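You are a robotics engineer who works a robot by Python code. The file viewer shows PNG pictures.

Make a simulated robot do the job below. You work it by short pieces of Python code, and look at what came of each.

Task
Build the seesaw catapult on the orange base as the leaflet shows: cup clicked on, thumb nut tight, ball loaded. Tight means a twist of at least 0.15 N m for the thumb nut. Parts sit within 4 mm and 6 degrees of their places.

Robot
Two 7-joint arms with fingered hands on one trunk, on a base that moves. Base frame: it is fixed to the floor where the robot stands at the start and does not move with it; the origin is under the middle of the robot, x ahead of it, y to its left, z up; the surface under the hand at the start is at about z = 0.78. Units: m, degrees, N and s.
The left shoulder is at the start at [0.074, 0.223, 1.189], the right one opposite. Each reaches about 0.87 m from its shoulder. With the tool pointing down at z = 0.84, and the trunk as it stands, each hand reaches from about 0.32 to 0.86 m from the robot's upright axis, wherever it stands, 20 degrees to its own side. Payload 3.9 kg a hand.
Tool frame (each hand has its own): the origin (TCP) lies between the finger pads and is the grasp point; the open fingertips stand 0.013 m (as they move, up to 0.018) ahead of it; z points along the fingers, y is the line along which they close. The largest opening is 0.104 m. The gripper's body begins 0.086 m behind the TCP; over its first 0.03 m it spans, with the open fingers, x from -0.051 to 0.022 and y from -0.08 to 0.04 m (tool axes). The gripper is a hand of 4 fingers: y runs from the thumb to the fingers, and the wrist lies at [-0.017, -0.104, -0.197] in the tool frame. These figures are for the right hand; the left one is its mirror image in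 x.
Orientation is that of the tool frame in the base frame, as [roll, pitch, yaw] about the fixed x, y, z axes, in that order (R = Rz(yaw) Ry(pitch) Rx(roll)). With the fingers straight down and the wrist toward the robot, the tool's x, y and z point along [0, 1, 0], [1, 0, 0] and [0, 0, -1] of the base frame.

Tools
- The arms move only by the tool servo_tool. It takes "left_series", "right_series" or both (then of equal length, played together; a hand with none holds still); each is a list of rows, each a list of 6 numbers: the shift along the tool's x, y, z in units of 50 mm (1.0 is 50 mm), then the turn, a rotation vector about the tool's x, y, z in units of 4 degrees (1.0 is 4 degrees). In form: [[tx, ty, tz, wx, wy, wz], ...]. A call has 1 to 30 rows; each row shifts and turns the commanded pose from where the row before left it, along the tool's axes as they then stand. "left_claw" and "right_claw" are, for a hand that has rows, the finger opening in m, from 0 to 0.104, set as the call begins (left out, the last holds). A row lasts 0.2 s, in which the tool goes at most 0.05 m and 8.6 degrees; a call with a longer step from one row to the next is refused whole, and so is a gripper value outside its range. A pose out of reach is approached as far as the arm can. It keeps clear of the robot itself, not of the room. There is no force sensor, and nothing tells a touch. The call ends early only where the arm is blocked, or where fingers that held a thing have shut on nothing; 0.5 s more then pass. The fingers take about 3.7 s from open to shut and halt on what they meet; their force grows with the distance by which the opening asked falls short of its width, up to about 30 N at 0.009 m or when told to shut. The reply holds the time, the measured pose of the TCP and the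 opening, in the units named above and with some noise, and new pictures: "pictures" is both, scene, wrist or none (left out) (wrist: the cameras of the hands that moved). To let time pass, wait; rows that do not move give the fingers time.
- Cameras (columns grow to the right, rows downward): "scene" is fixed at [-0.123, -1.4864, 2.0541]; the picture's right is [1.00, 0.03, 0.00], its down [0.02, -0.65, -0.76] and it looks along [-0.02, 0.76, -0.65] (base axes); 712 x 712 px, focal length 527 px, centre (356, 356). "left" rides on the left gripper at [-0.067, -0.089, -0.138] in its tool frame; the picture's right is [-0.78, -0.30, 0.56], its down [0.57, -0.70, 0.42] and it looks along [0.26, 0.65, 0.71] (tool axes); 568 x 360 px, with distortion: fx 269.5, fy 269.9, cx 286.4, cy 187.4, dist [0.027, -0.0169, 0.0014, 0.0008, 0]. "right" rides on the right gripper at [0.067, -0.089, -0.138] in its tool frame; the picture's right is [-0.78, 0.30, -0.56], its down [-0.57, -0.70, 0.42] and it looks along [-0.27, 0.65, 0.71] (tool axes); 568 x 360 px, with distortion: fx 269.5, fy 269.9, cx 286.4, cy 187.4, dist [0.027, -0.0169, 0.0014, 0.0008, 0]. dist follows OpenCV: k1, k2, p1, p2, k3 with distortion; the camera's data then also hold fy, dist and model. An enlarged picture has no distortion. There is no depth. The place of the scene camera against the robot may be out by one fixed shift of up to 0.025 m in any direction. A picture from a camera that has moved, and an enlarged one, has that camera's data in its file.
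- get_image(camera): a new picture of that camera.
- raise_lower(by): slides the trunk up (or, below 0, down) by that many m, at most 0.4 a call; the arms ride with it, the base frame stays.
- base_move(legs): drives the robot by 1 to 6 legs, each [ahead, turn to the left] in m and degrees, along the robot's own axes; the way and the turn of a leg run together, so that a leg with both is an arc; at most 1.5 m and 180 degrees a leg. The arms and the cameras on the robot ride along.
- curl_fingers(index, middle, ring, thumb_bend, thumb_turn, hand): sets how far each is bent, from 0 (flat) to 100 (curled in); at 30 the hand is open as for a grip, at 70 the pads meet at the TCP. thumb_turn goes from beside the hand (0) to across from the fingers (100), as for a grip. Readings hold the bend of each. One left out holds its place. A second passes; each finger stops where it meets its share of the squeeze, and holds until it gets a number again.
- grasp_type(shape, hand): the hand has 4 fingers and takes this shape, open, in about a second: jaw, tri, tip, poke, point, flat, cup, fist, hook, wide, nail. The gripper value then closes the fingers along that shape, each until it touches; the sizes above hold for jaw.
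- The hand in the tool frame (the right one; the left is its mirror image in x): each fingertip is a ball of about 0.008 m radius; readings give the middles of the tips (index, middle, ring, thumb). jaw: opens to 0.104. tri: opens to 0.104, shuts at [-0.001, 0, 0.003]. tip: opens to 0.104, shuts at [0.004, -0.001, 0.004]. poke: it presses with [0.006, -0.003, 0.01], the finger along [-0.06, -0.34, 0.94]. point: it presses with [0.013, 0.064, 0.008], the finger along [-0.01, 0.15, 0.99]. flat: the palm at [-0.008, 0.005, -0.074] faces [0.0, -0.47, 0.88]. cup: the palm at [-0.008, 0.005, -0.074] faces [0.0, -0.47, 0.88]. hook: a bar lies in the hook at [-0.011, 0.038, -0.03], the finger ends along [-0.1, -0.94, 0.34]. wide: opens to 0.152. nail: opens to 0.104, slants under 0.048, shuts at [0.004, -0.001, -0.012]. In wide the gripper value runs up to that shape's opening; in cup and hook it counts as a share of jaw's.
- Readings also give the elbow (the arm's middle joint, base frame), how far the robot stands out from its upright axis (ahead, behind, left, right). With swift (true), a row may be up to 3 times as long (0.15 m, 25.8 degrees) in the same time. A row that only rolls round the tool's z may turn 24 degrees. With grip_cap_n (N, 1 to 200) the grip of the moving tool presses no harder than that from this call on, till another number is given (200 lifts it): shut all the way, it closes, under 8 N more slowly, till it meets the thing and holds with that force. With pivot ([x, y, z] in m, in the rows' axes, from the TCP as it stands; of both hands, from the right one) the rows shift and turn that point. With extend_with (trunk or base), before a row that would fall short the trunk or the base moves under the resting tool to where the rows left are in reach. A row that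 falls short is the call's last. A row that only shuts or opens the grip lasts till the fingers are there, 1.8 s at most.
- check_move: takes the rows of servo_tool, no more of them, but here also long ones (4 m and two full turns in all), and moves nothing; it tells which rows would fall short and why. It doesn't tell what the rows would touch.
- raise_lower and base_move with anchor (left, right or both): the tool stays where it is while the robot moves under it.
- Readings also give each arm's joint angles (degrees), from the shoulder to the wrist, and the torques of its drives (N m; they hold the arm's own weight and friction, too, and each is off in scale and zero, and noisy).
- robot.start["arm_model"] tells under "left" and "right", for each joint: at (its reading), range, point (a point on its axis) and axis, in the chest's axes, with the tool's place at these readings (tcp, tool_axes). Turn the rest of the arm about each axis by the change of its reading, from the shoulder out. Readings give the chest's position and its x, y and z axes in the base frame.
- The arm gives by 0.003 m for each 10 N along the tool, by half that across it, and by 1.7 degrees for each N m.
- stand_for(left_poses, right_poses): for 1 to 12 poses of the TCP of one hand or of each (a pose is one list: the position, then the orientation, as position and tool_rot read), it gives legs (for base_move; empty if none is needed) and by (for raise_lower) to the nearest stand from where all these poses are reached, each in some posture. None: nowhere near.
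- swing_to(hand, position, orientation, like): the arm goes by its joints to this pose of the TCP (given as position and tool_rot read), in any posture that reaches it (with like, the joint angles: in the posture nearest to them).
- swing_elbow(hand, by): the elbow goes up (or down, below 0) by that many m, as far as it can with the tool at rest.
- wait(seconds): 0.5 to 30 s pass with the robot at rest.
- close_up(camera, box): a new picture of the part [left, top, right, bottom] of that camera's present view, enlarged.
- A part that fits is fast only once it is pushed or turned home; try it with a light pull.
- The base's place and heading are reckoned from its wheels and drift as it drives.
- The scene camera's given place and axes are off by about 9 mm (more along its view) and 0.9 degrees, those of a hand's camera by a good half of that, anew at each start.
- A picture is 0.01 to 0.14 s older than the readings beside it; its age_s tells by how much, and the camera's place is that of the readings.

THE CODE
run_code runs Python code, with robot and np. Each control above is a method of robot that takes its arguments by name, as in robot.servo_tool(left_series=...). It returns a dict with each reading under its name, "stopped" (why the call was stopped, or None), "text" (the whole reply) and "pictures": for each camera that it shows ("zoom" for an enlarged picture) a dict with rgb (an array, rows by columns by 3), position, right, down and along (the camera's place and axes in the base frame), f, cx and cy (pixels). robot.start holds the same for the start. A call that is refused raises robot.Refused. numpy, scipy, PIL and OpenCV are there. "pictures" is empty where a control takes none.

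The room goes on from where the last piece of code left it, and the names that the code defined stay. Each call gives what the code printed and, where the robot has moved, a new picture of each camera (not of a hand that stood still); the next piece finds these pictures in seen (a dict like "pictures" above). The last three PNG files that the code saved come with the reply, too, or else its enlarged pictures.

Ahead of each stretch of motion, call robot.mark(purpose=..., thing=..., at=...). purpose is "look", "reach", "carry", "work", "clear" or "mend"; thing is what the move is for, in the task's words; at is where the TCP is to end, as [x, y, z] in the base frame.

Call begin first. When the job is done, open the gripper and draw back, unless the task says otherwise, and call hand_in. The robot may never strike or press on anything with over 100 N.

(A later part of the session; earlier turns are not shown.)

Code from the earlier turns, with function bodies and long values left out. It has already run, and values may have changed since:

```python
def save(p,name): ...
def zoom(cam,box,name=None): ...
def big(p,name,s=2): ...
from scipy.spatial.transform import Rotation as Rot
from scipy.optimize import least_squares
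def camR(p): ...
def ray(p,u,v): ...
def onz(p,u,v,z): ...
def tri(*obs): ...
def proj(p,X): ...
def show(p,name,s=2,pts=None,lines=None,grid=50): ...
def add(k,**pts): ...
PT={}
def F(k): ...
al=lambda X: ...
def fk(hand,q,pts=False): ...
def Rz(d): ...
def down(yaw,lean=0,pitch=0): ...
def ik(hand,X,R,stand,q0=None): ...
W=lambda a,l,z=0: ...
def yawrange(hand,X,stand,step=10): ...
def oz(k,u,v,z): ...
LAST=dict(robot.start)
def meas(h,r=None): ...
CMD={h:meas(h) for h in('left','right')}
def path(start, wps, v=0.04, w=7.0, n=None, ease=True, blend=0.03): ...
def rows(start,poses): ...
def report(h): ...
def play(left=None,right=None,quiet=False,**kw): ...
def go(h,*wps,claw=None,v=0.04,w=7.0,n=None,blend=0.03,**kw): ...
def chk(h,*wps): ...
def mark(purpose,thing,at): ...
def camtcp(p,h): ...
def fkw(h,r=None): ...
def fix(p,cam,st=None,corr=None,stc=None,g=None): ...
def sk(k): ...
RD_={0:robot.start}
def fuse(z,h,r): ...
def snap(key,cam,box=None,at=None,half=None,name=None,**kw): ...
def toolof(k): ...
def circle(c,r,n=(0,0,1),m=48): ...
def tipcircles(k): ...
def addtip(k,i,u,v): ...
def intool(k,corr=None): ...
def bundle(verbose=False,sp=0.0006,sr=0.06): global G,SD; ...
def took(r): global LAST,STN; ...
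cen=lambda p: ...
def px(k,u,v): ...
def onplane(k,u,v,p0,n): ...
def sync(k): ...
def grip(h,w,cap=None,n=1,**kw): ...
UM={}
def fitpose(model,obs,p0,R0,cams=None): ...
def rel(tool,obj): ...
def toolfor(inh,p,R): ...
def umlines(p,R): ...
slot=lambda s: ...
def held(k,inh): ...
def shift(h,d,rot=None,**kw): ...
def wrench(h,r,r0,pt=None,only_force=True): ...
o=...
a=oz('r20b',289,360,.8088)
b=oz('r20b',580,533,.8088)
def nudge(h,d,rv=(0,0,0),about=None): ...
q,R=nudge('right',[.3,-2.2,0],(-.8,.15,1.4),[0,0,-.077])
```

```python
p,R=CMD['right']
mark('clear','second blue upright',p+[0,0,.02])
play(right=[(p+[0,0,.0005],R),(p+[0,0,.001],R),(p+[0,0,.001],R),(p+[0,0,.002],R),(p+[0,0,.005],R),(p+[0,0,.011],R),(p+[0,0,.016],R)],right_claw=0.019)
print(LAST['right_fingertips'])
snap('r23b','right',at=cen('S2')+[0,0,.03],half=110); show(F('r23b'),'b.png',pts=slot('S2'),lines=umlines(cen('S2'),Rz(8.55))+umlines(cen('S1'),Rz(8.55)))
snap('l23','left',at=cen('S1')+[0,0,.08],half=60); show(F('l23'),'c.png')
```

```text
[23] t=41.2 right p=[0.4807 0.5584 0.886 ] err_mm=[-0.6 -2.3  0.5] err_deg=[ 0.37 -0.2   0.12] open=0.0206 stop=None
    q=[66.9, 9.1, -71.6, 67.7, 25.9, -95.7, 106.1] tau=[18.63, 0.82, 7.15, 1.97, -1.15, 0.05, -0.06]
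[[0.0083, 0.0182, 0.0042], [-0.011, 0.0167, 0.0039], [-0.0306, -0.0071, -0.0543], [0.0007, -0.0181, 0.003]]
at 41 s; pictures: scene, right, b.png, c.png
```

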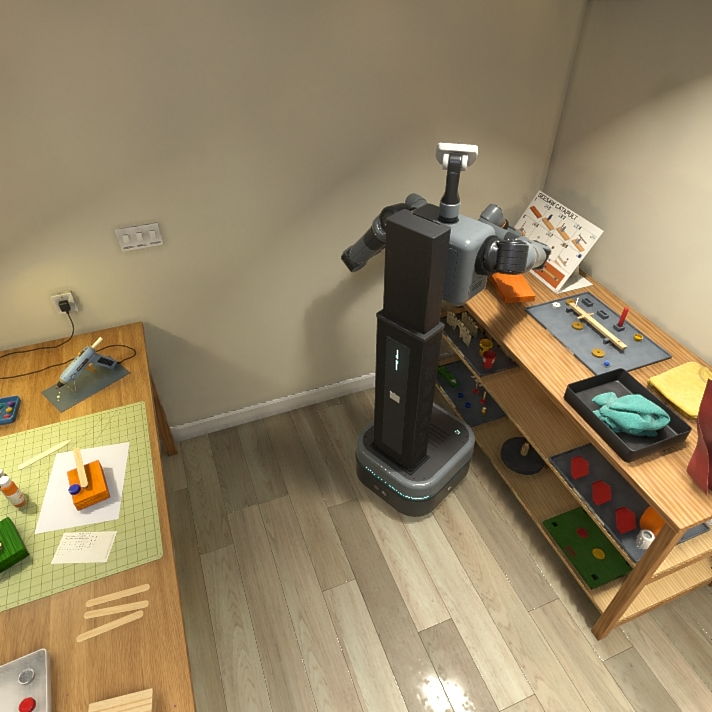

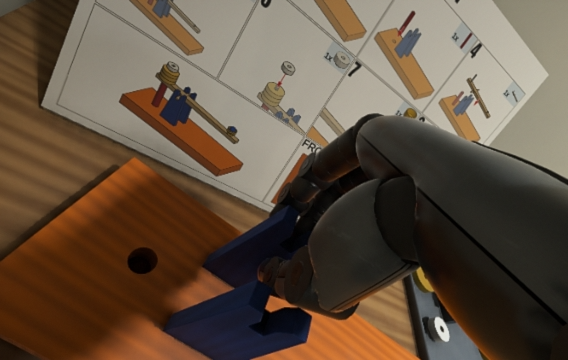

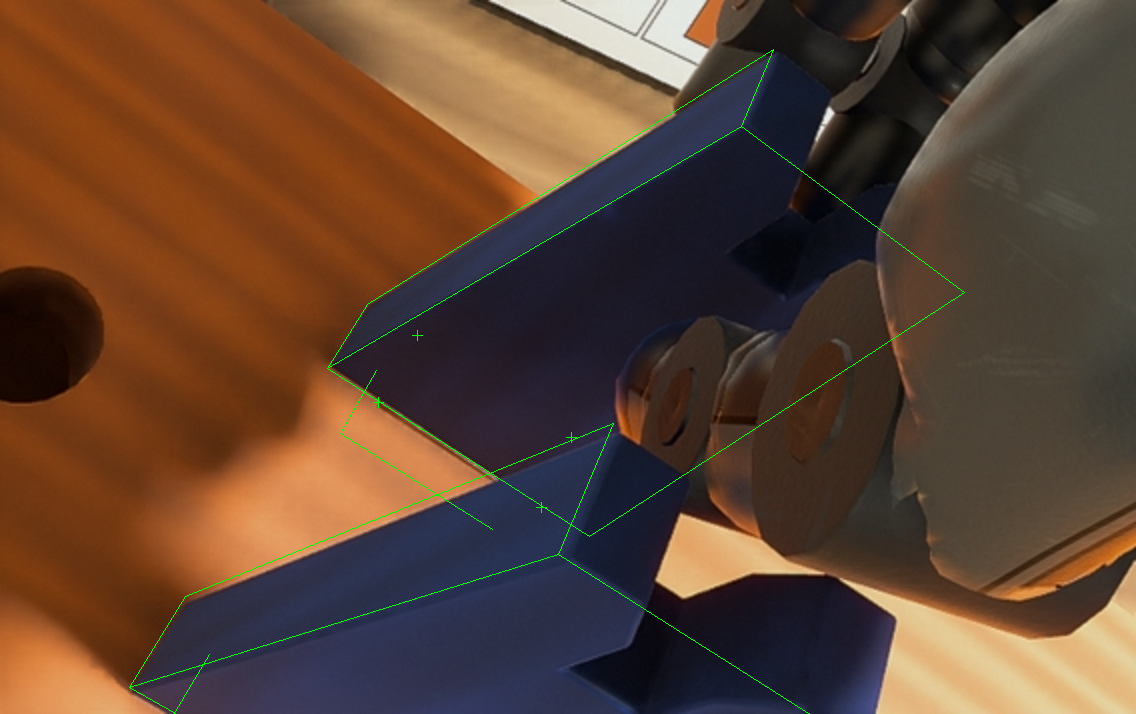

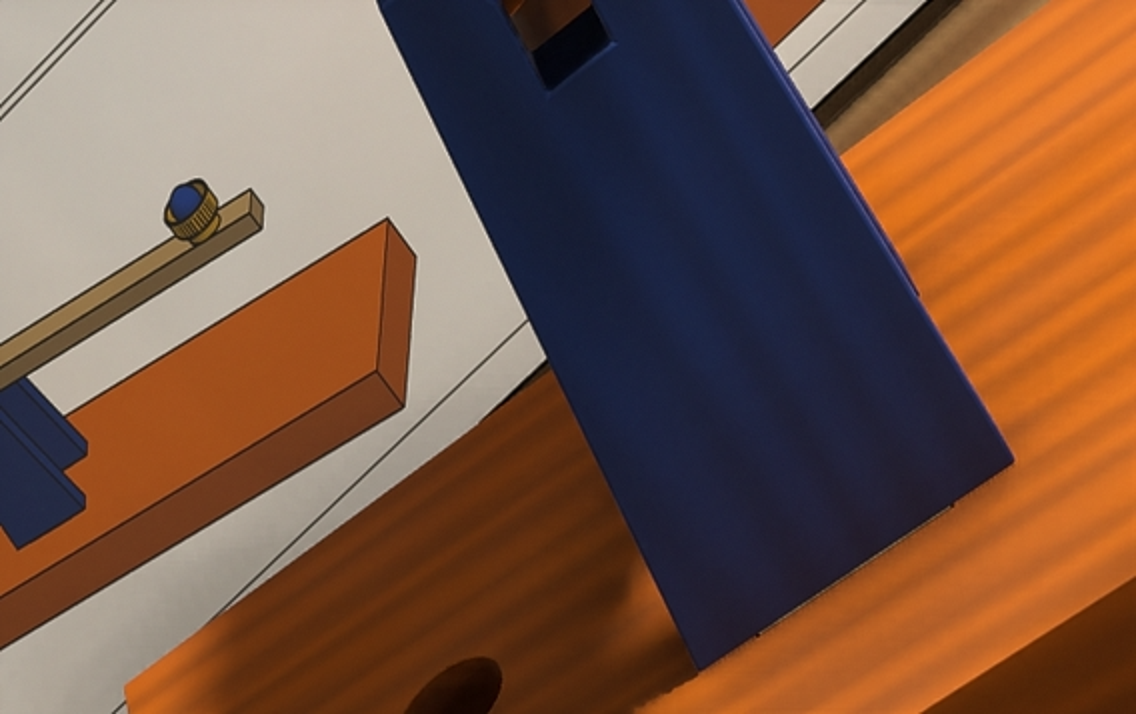

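```python
sync('r23b'); p,R=CMD['right']; pt=PT['post'].copy(); print(pt)
g=pt+[0,0,-.009]+down(23)@[0.001,0.0005,0]
mark('reach','red post',g)
go('right',(p+[0,0,.05],R),v=0.025,n=3)
go('right',(p+[0,0,.075],R),(W(.70,.15,.965),down(17)),(g+[0,0,.075],down(23)),(g+[0,0,.035],down(23)),claw=0.036)
snap('r25','right',at=pt-[0,0,.04],half=70,name='a.png',pts=list(PT.values()))
snap('r25b','right',[0,170,300,360],name='b.png',pts=list(PT.values()))
print(toolof('r25')[0]-CMD['right'][0])
```

```text
[0.8367 0.1419 0.88  ]
[24] t=42.2 right p=[0.4827 0.5589 0.9352] err_mm=[ 2.2  0.6 -1.4] err_deg=[-0.03  0.09  0.01] open=0.0206 stop=None
    q=[69.5, 10.7, -67.4, 71.5, 27.0, -100.5, 103.4] tau=[18.75, 1.57, 6.57, 1.85, -1.16, -0.05, -0.01]
[25] t=46.3 right p=[0.8361 0.1436 0.9056] err_mm=[-0.6  0.6 -0.4] err_deg=[-0.12  0.28  0.2 ] open=0.037 stop=None
    q=[20.5, 89.0, -39.2, 104.3, 50.2, -49.4, 64.4] tau=[11.66, 12.22, 9.19, -0.82, -0.84, 0.56, -0.01]
[-0.0002  0.0009 -0.0004]
at 46 s; pictures: scene, right, a.png, b.png
```

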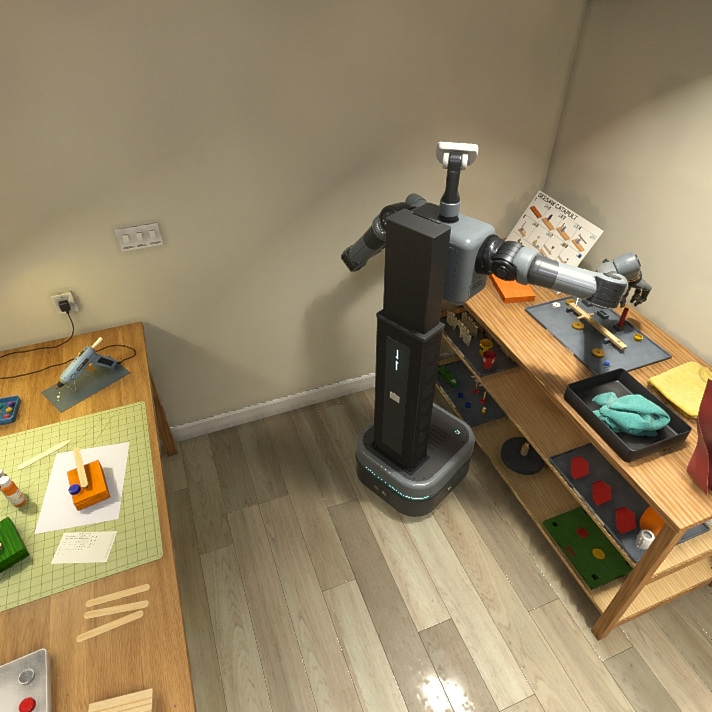

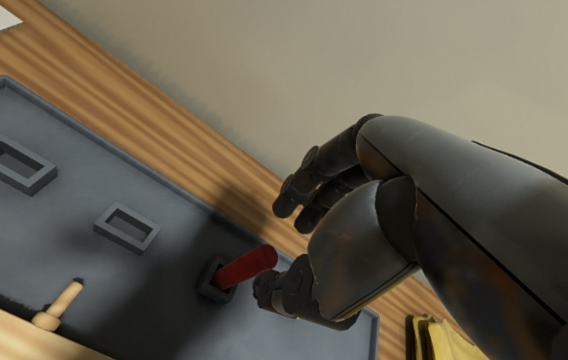

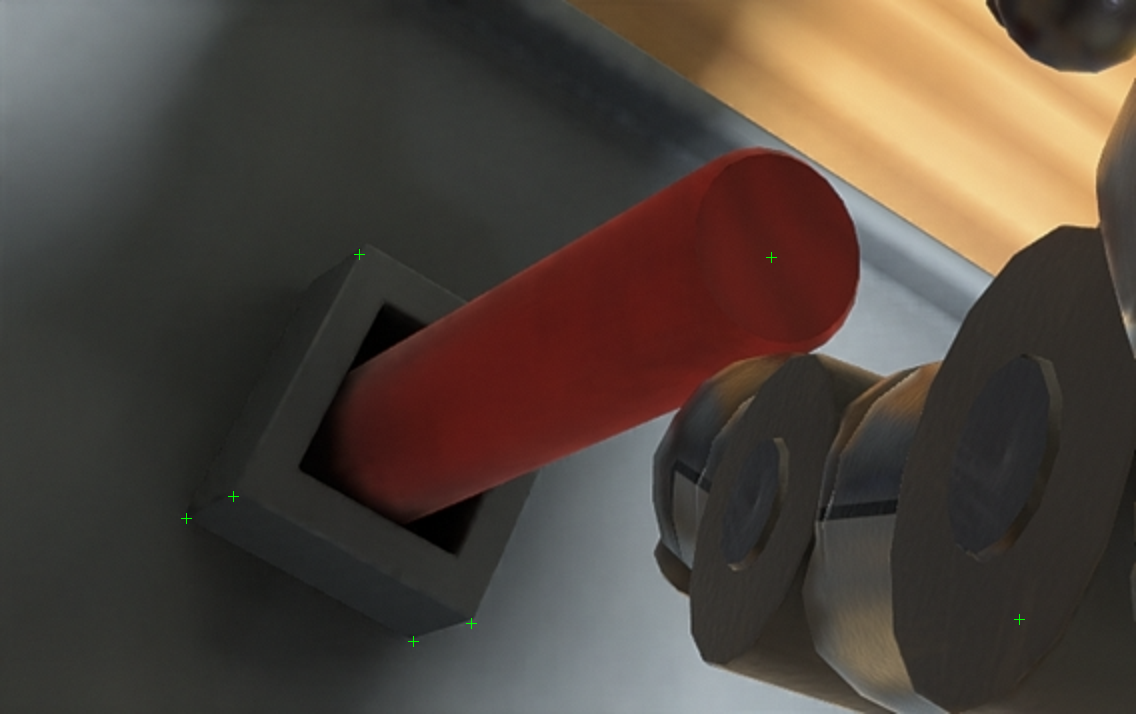

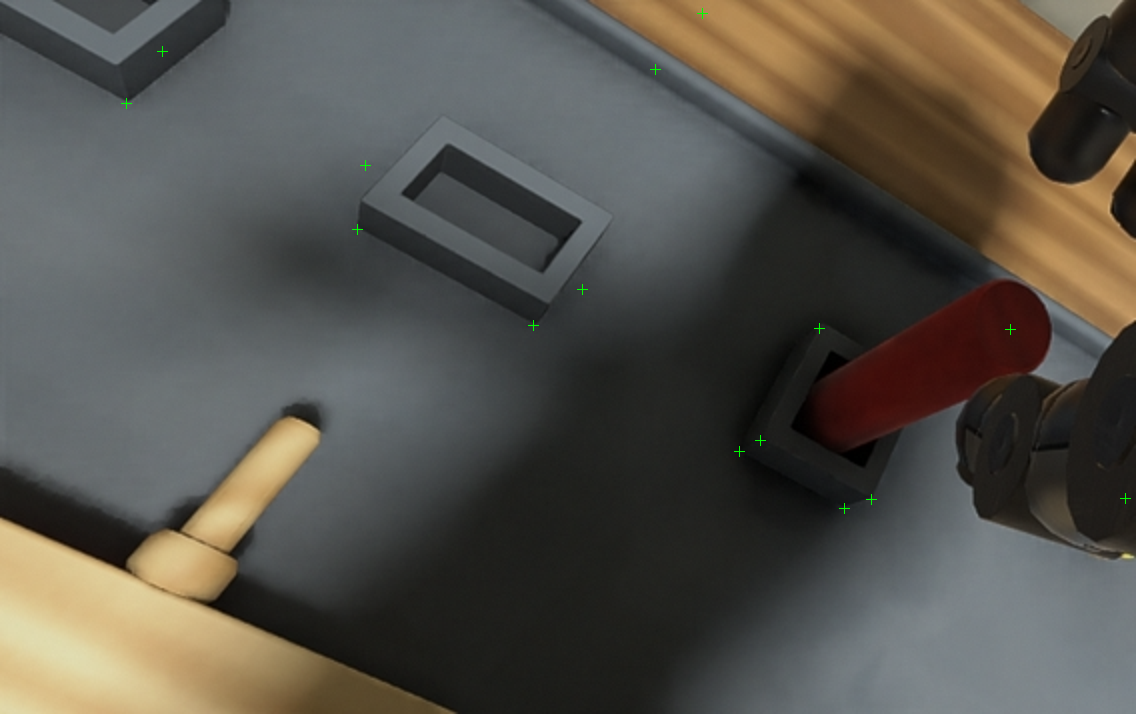

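```python
add('r25',post=(777,248),H3tpp=(366,243),H3tmp=(235,491),H3tmm=(474,619),H3bmm=(416,636))
add('r25b',H2bmp=(359,226),H2bmm=(535,322),H1bmm=(127,100)); bundle()
sync('r25'); pt=PT['post'].copy(); g=pt+[0,0,-.008]+down(23)@[0.001,0.0005,0]
go('right',(g,down(23)),claw=0.03,v=0.015)
grip('right',0.0,cap=20)
snap('r27','right',at=pt-[0,0,.03],half=80,name='c.png',pts=list(PT.values()))
mark('carry','red post',PT['hole']+[0,0,.07])
go('right',(g+[0,0,.04],down(23)),v=0.015)
print(LAST['right_fingertips'])
snap('r28','right',at=CMD['right'][0]-[0,0,.03],half=80,name='a.png')
snap('s28','scene',at=CMD['right'][0]-[0,0,.03],half=30,name='b.png')
```

```text
left mm [-5.5  0.8  0.4] deg [-0.5   0.28  0.4 ] sd [0.4 0.5 0.7] [0.07 0.08 0.06]
right mm [ 4.1 -0.4  7.2] deg [ 0.24 -0.45  0.75] sd [0.4 0.4 0.8] [0.07 0.07 0.05]
scene mm [-1.5 11.4  1.1] deg [-0.13 -0.03  0.48] sd [3.3 2.6 2.3] [0.05 0.07 0.07]
G [-1.9466 -0.1232] -0.32786161795790186 cost 114.6 378
l1a rms 1.7 max 4.1 U2mp
r17b rms 2.0 max 4.1 H1bmm
s2 rms 1.4 max 4.2 Asp
('right', 19) [-0.08  0.2  -0.1 ] [-0.01 -0.   -0.  ]
('right', 20) [ 0.08 -0.05  0.12] [ 0.  0. -0.]
('right', 25) [-0.32  0.51  0.18] [-0.02 -0.   -0.  ]
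[26] t=47.4 right p=[0.8368 0.1436 0.8718] err_mm=[-0.1  0.4 -0.4] err_deg=[-0.05 -0.13 -0.4 ] open=0.0291 stop=None
    q=[19.0, 85.0, -40.8, 101.8, 44.6, -47.8, 66.8] tau=[10.89, 12.17, 9.17, -0.04, -0.93, 0.49, -0.02]
[27] t=49.1 right p=[0.837  0.1437 0.8723] err_mm=[0.1 0.5 0.1] err_deg=[-0.15 -0.17 -0.4 ] open=0.0096 stop=None
    q=[19.0, 85.1, -40.7, 101.8, 44.5, -47.8, 66.8] tau=[11.01, 11.6, 9.1, -0.28, -0.91, 0.45, -0.01]
    tips [[0.0079, 0.0146, 0.0039], [-0.0117, 0.0113, 0.0035], [-0.0298, -0.0068, -0.0597], [-0.0008, -0.0122, 0.001]]
[28] t=50.4 right p=[0.8366 0.1427 0.911 ] err_mm=[-0.3 -0.5 -1.2] err_deg=[-0.01 -0.22 -0.4 ] open=0.0086 stop=None
    q=[20.0, 89.4, -38.2, 104.8, 50.0, -50.0, 65.0] tau=[11.59, 12.37, 9.34, -0.22, -0.85, 0.44, -0.07]
[[0.0082, 0.0142, 0.0042], [-0.011, 0.011, 0.004], [-0.0292, -0.0045, -0.0634], [-0.0008, -0.0122, 0.001]]
at 50 s; pictures: scene, right, c.png, a.png, b.png
```

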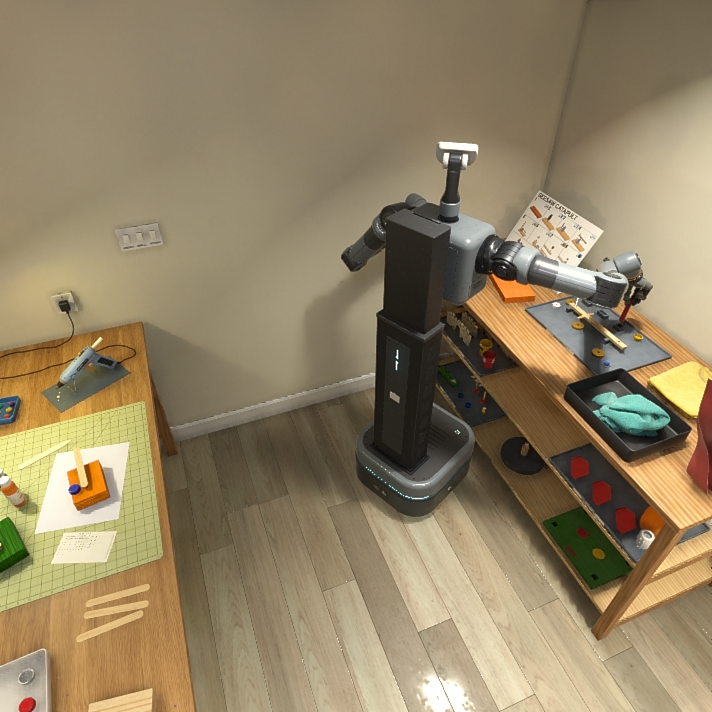

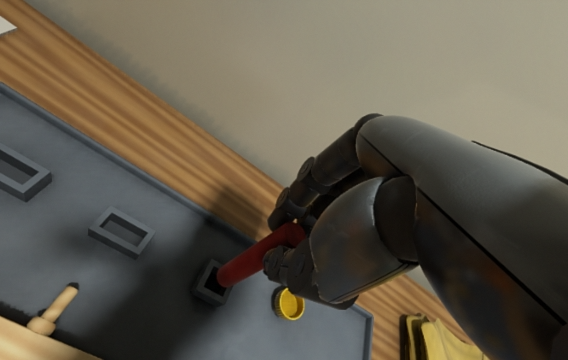

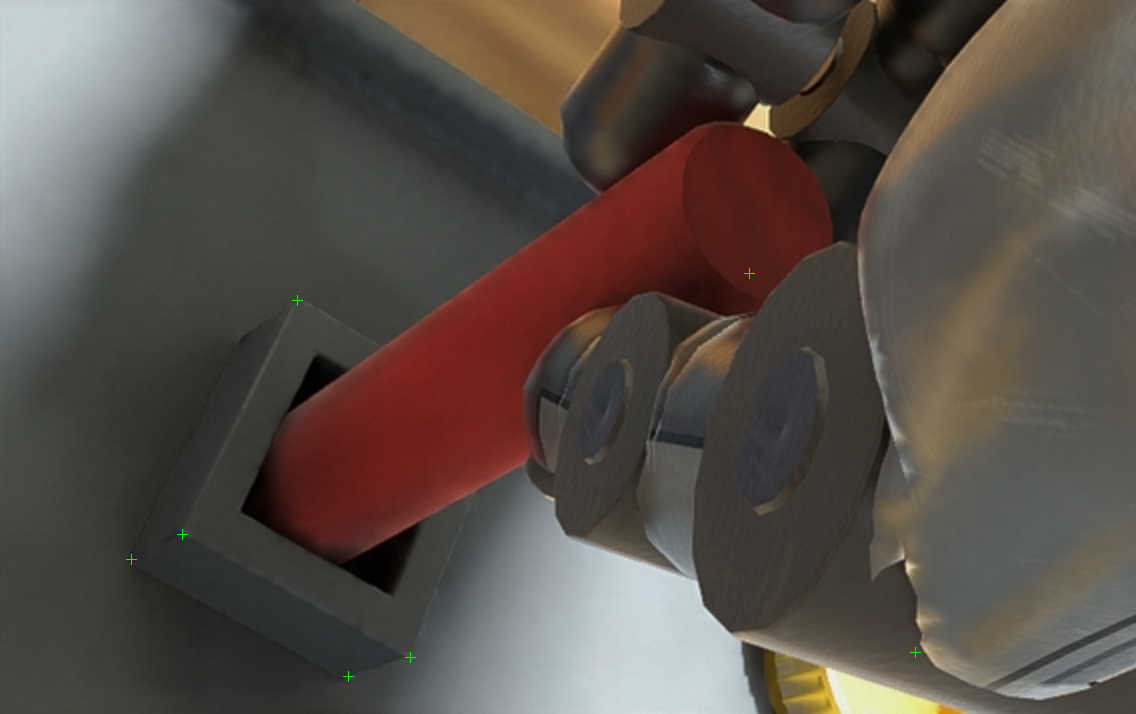

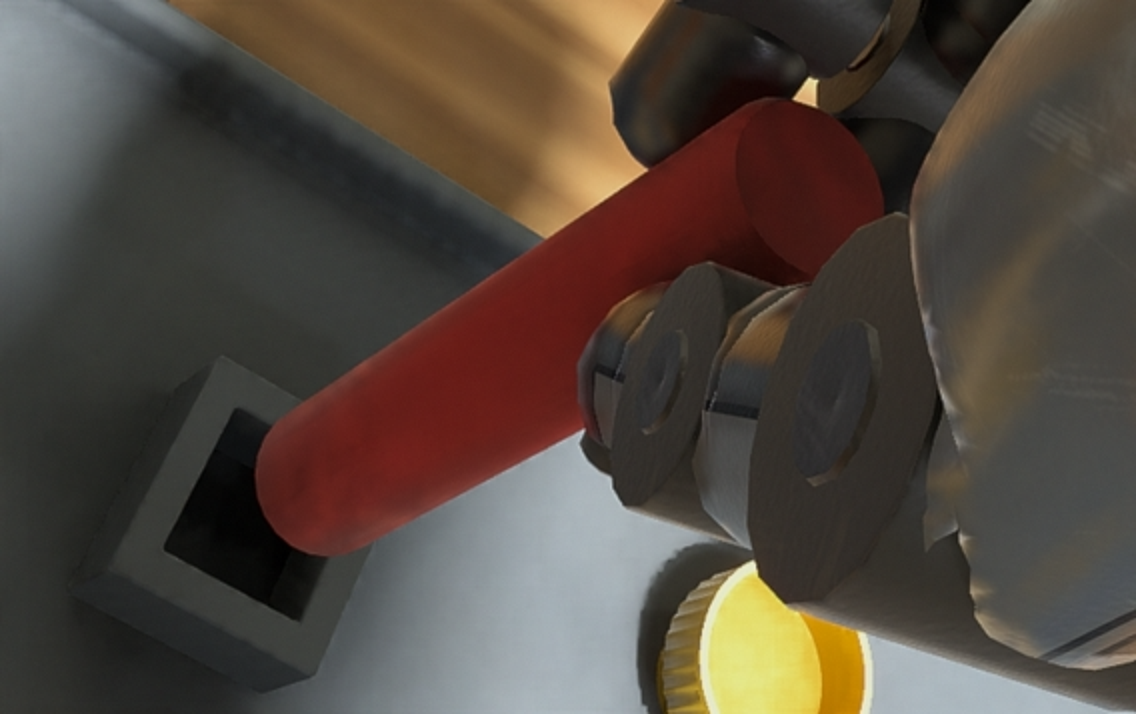

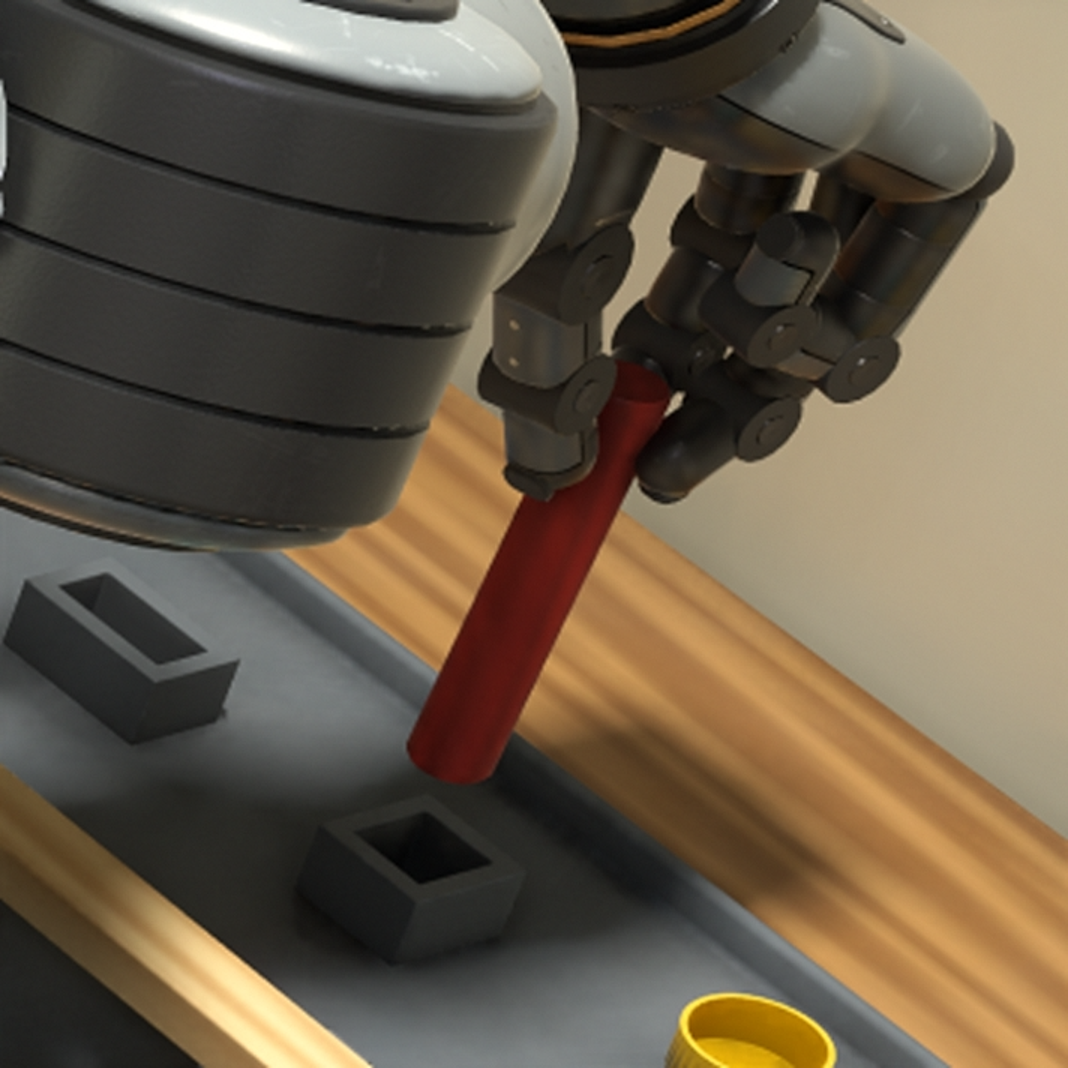

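```python
add('r28',H3tpp=(221,355),H3tmm=(315,677),H3bmm=(259,693)); 
snap('r28b','right',[0,170,320,360],name='c.png',pts=list(PT.values()))
bundle()
def align(a,b):
    a=np.array(a,float)/np.linalg.norm(a); b=np.array(b,float)/np.linalg.norm(b); c=np.cross(a,b); s=np.linalg.norm(c)
    return Rot.from_rotvec(c/s*np.arctan2(s,a@b)).as_matrix() if s>1e-9 else np.eye(3)
t,e1=tri(px('r28',810,191),px('s28',634,382)); b,e2=tri(px('r28',317,484),px('s28',451,758)); print(t,e1,b,e2,np.linalg.norm(t-b),(t-b)/np.linalg.norm(t-b))
p,R=toolof('r28'); tb=R.T@(b-p); ax=R.T@(t-b); print(tb,R.T@(t-p))
sync('r28')
Rt=down(36); Rt=align(Rt@ax,[0,0,1])@Rt; T=PT['hole']+[0,0,.008]-Rt@tb; print(T)
go('right',(W(.81,-.17,.985),down(23)),(W(.72,.05,1.015),down(28)),(W(.66,.26,1.025),Rt),(np.r_[T[:2],1.025],Rt),(T,Rt),blend=0.02)
snap('r29','right',at=CMD['right'][0]-[0,0,.04],half=90,name='a.png',lines=[circle(PT['hole'],.0095)])
snap('l29','left',at=PT['hole']+[0,0,.045],half=75,name='b.png',lines=[circle(PT['hole'],.0095)])
```

```text
left mm [-5.5  0.7  0.3] deg [-0.5   0.28  0.4 ] sd [0.4 0.5 0.7] [0.07 0.08 0.06]
right mm [ 4.1 -0.4  7.1] deg [ 0.24 -0.45  0.74] sd [0.4 0.4 0.8] [0.07 0.07 0.05]
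scene mm [-1.2 11.2  2. ] deg [-0.13 -0.03  0.48] sd [3.3 2.6 2.2] [0.05 0.07 0.06]
G [-1.9694  0.015 ] -0.32974411650512925 cost 123.2 384
l1a rms 1.7 max 4.1 U2mp
r17b rms 2.0 max 4.1 H1bmm
r28 rms 2.6 max 4.2 H3bmm
s2 rms 1.4 max 4.2 Asp
('right', 20) [ 0.09 -0.05  0.12] [ 0.  0. -0.]
('right', 25) [-0.42  0.43  0.05] [-0.02 -0.01  0.01]
('right', 28) [0.57 0.17 0.35] [ 0.01  0.03 -0.03]
[0.8422 0.1443 0.9205] [0.4, 0.4] [0.8348 0.143  0.8238] [0.6, 0.6] 0.09693201233767813 [0.0766 0.0133 0.997 ]
[ 0.0015 -0.0029  0.0883] [-0.0005  0.0047 -0.0084]
[0.4454 0.6151 0.9052]
[29] t=55.1 right p=[0.444  0.6139 0.9086] err_mm=[-1.4 -1.2  3.4] err_deg=[0.1  0.36 0.04] open=0.0077 stop=None
    q=[74.0, 8.0, -75.6, 64.8, 32.2, -79.5, 89.3] tau=[18.1, 2.4, 6.97, 1.22, -1.3, 0.26, 0.05]
at 55 s; pictures: scene, right, c.png, a.png, b.png
```

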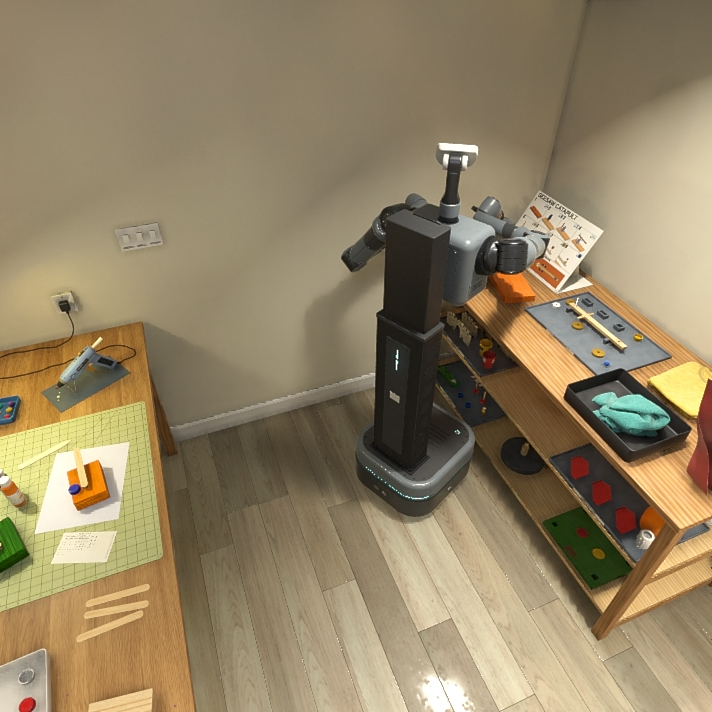

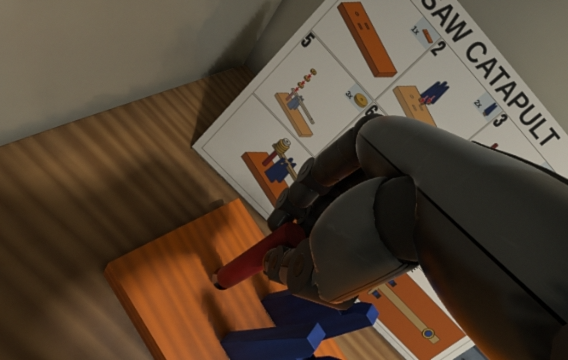

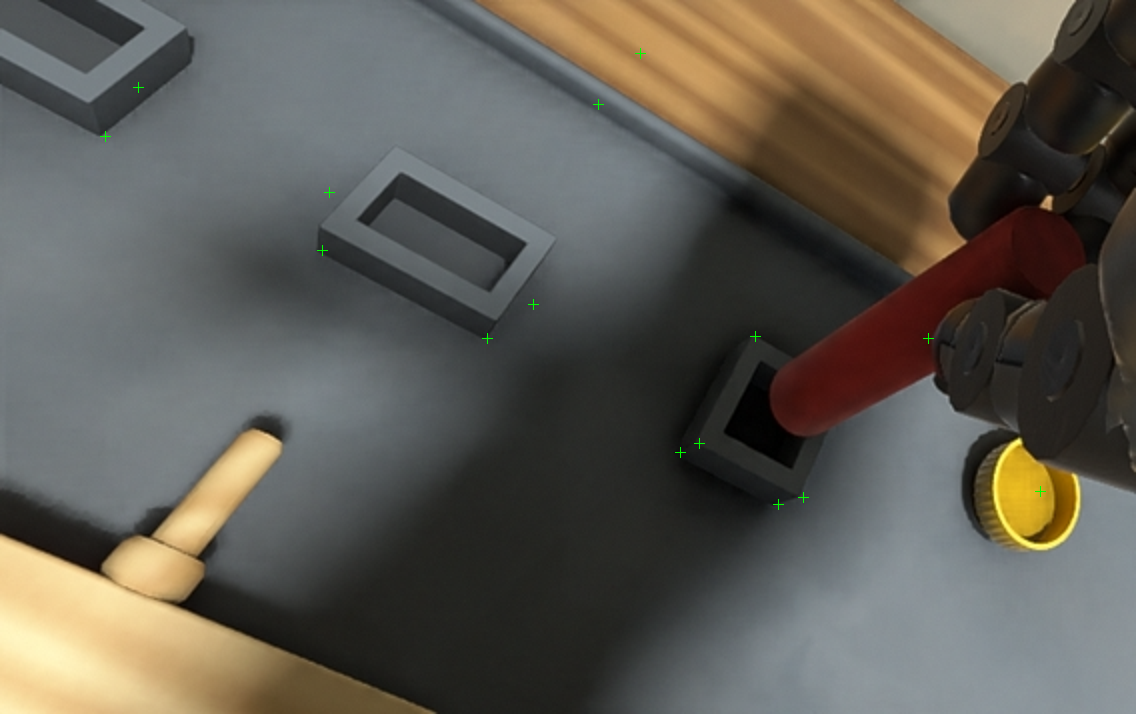

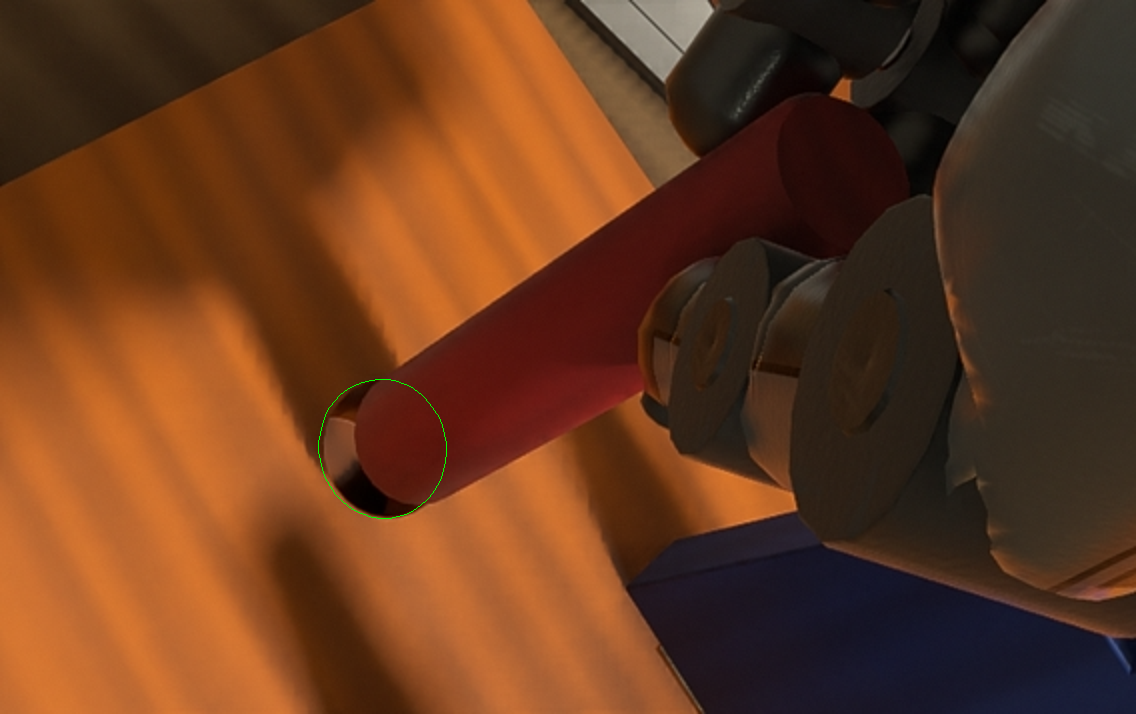

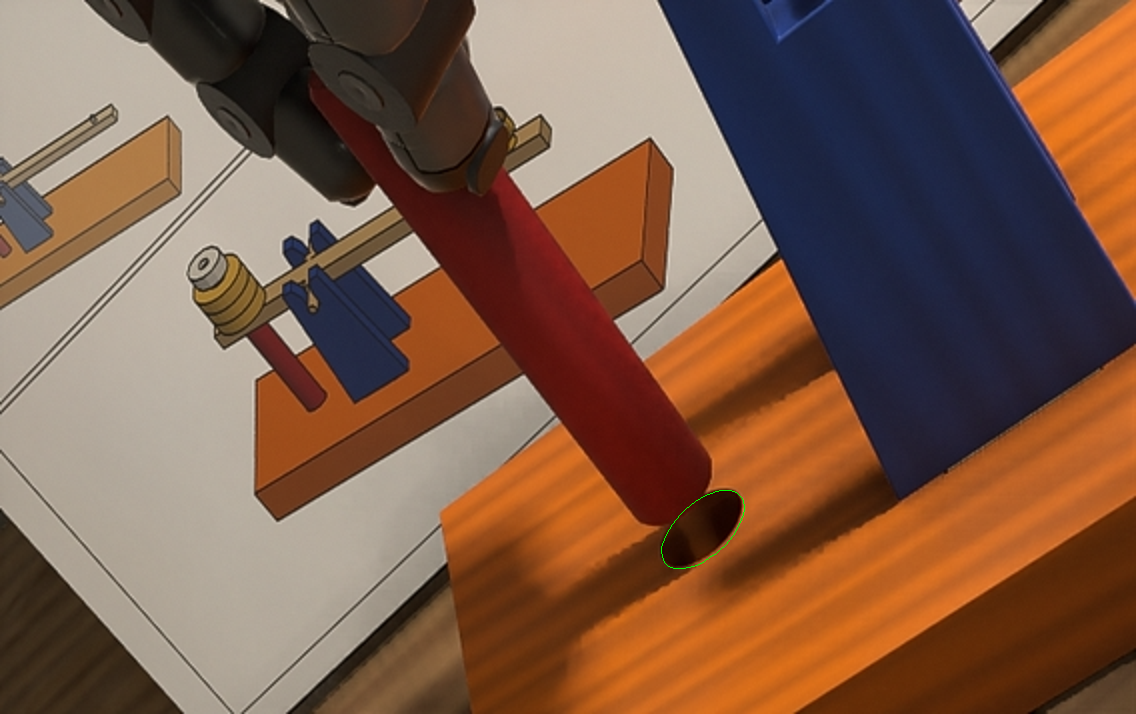

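```python
add('r28b',H2bmp=(318,250),H2bmm=(486,337),H1bmm=(102,135))
snap('r29b','right',at=PT['hole']+[0,0,.008],half=47,name='a.png')
snap('l29b','left',at=PT['hole']+[0,0,.008],half=47,name='b.png')
snap('r29c','right',[85,185,285,310],name='c.png')
```

```text
at 55 s; pictures: a.png, b.png, c.png
```

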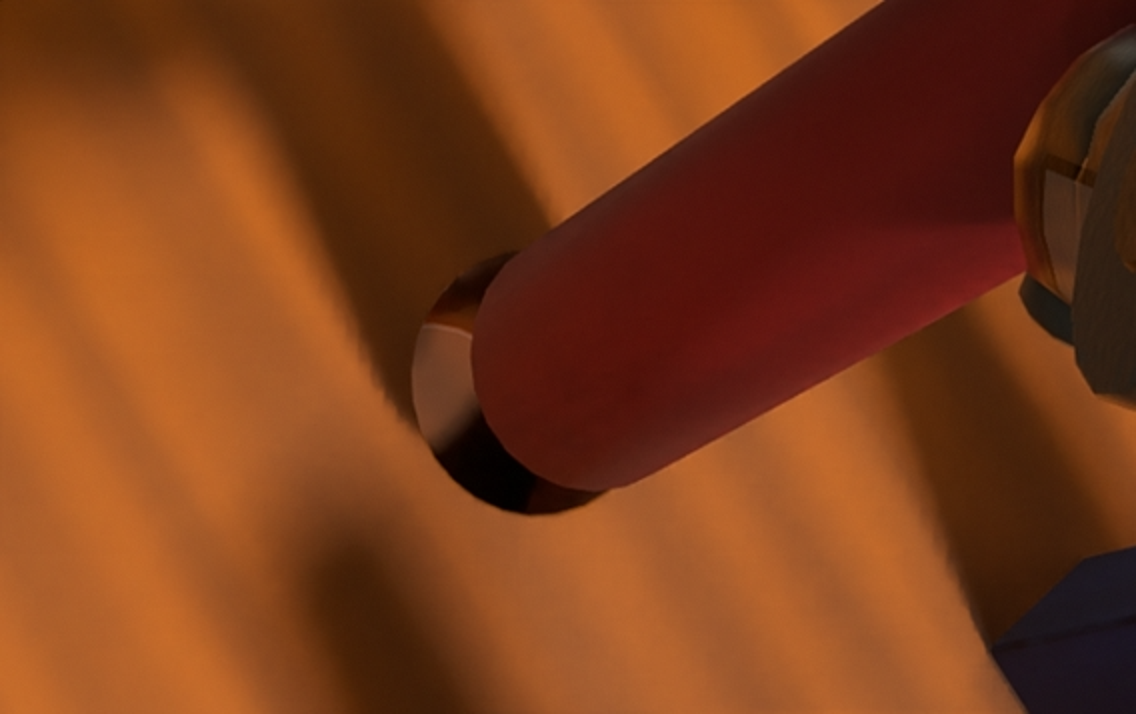

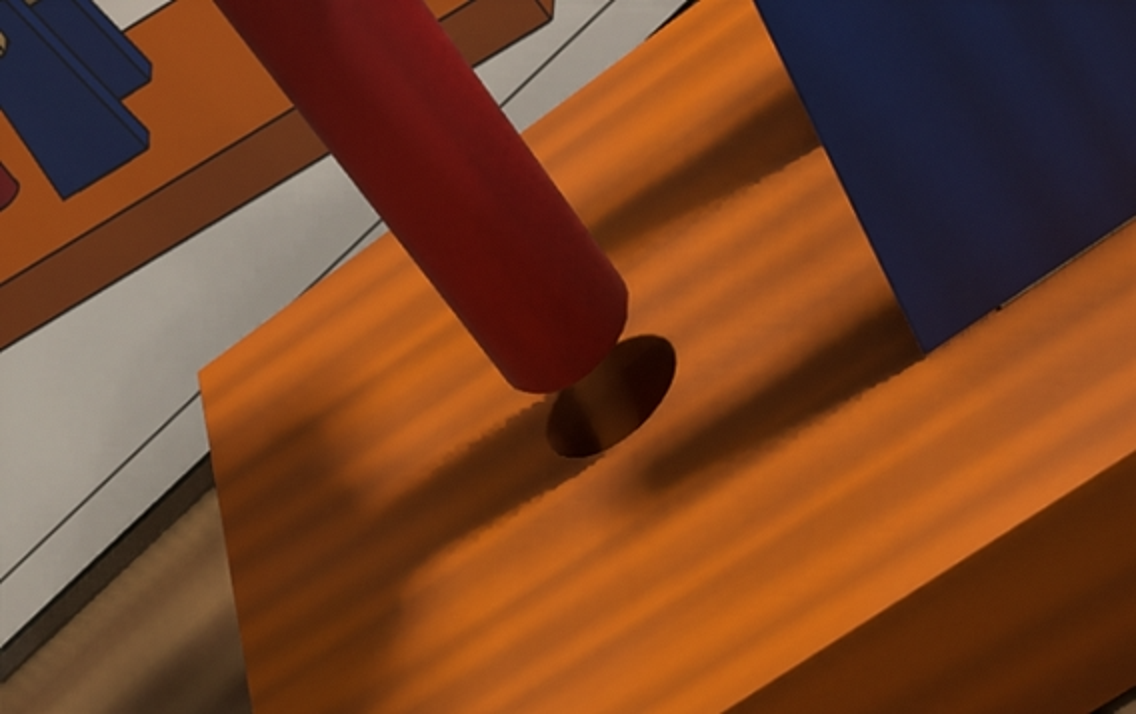

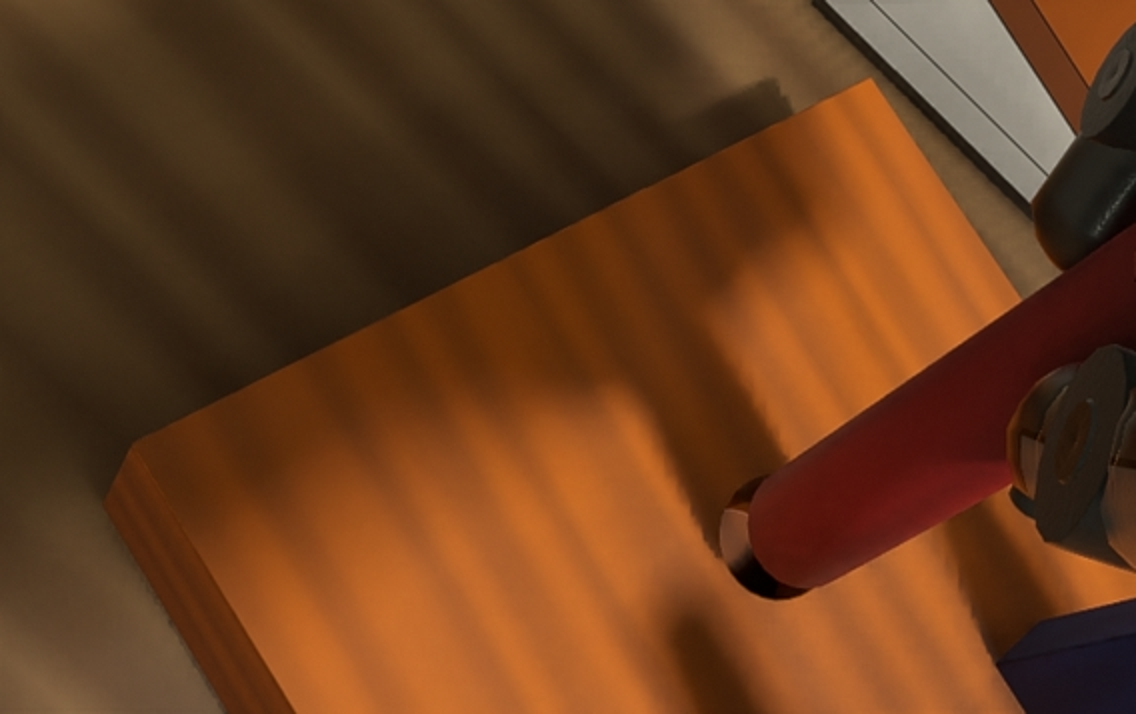

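```python
add('r29c',Opp=(871,77),Omp=(133,443)); add('l29b',Opp=(198,372),hole=(611,396)); bundle()
def rays(obs): return [ray(*px(k,u,v)) for k,L in obs.items() for u,v in L]
def fitcircle(obs,c0,r0,n=(0,0,1),fixr=False,fixz=False):
    RS=rays(obs); n=np.array(n,float)/np.linalg.norm(n)
    def res(x):
        c=x[:3]; return np.r_[[np.linalg.norm(o+d*((c-o)@n)/(d@n)-c)-x[3] for o,d in RS],(x[3]-r0)*(100 if fixr else 1e-3),(x[2]-c0[2])*(100 if fixz else 1e-3)]*1000
    s=least_squares(res,np.r_[c0,r0],x_scale=.001); print('circle',s.x[:3],'r',round(s.x[3]*1000,2),'res',np.round(s.fun[:-2],2)); return s.x[:3]
def fitcyl(obs,c0,r0):
    RS=rays(obs)
    def res(x):
        c=np.r_[x[:2],c0[2]]; a=np.r_[x[2:4],1]; return np.array([abs((c-o)@np.cross(d,a))/np.linalg.norm(np.cross(d,a))-x[4] for o,d in RS])*1000
    s=least_squares(res,np.r_[c0[:2],0,0,r0],x_scale=.001); print('cyl',s.x[:2],'lean',np.degrees(s.x[2:4]),'r',s.x[4]*1000,'res',np.round(s.fun,2)); return np.r_[s.x[:2],c0[2]],np.r_[s.x[2:4],1]
hc=fitcircle({'r29b':[(411,380),(428,314),(470,269),(505,253),(432,451),(480,498),(535,515),(590,503)],'l29b':[(546,425),(580,458),(676,360),(645,334),(640,427),(557,449),(668,392)]},PT['hole'],.0092)
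c,a=fitcyl({'r29b':[(550,230),(883,0),(700,451),(1020,276)],'l29b':[(217,0),(500,374),(425,0),(600,249)],'r29':[(760,119)],'l29':[(376,181),(510,176)]},hc+[0,0,.01],.009)
print((c-hc)*1000)
b=fitcircle({'r29b':[(471,355),(480,307),(486,418),(530,472),(590,490)],'l29b':[(530,393),(575,383),(610,352),(628,305)]},c,.0085); print((b-hc)*1000)
```

```text
left mm [-5.6  0.7  0.4] deg [-0.5   0.29  0.4 ] sd [0.4 0.4 0.7] [0.07 0.07 0.06]
right mm [ 4.1 -0.4  7.1] deg [ 0.25 -0.47  0.74] sd [0.4 0.4 0.8] [0.07 0.07 0.05]
scene mm [-1.1 11.4  1.8] deg [-0.12 -0.03  0.48] sd [3.2 2.5 2.1] [0.05 0.07 0.06]
G [-1.911  -0.0224] -0.32990003359413034 cost 126.2 398
l1a rms 1.7 max 4.1 U2mp
r17b rms 2.0 max 4.2 H1bmm
r28 rms 2.9 max 4.7 H3bmm
s2 rms 1.4 max 4.2 Asp
('right', 25) [-0.44  0.46  0.16] [-0.03 -0.    0.02]
('right', 28) [ 0.65  0.07 -0.09] [ 0.02  0.02 -0.05]
('right', 29) [-0.36  0.12  0.02] [-0.   -0.02 -0.  ]
circle [0.4489 0.617  0.8091] r 9.44 res [ 0.03 -0.06 -0.13 -0.04 -0.07 -0.11  0.02  0.14  0.29  0.2  -0.15 -0.04  0.08 -0.23  0.05]
cyl [0.4459 0.6161] lean [0.5127 0.3979] r 8.935606898962877 res [ 0.04  0.06  0.03  0.02 -0.22  0.05  0.1  -0.   -0.02  0.09 -0.16]
[-3.0138 -0.9726 10.    ]
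circle [0.4468 0.6162 0.82  ] r 8.24 res [-0.08  0.14 -0.24  0.03  0.26 -0.01  0.1   0.   -0.2 ]
[-2.1108 -0.8288 10.9065]
at 55 s; pictures: none, as the robot has not moved
```

```python
q,R=nudge('right',[2.7,.9,0],(.3,-.4,0),[0,0,-.088])
mark('work','red post into its hole',q-[0,0,.03])
play(right=[(q-[0,0,.002],R),(q-[0,0,.006],R),(q-[0,0,.009],R)])
snap('r30b','right',at=PT['hole']+[0,0,.008],half=47,name='a.png',lines=[circle(PT['hole'],.0094)])
snap('l30b','left',at=PT['hole']+[0,0,.008],half=47,name='b.png')
```

```text
[30] t=56.0 right p=[0.4465 0.6151 0.8973] err_mm=[-1.  -0.4  1.1] err_deg=[-0.21  0.26  0.15] open=0.0077 stop=None
    q=[73.4, 7.4, -76.4, 63.4, 31.4, -78.4, 89.5] tau=[18.43, 1.72, 6.78, 1.21, -1.3, 0.15, 0.02]
at 56 s; pictures: scene, right, a.png, b.png
```

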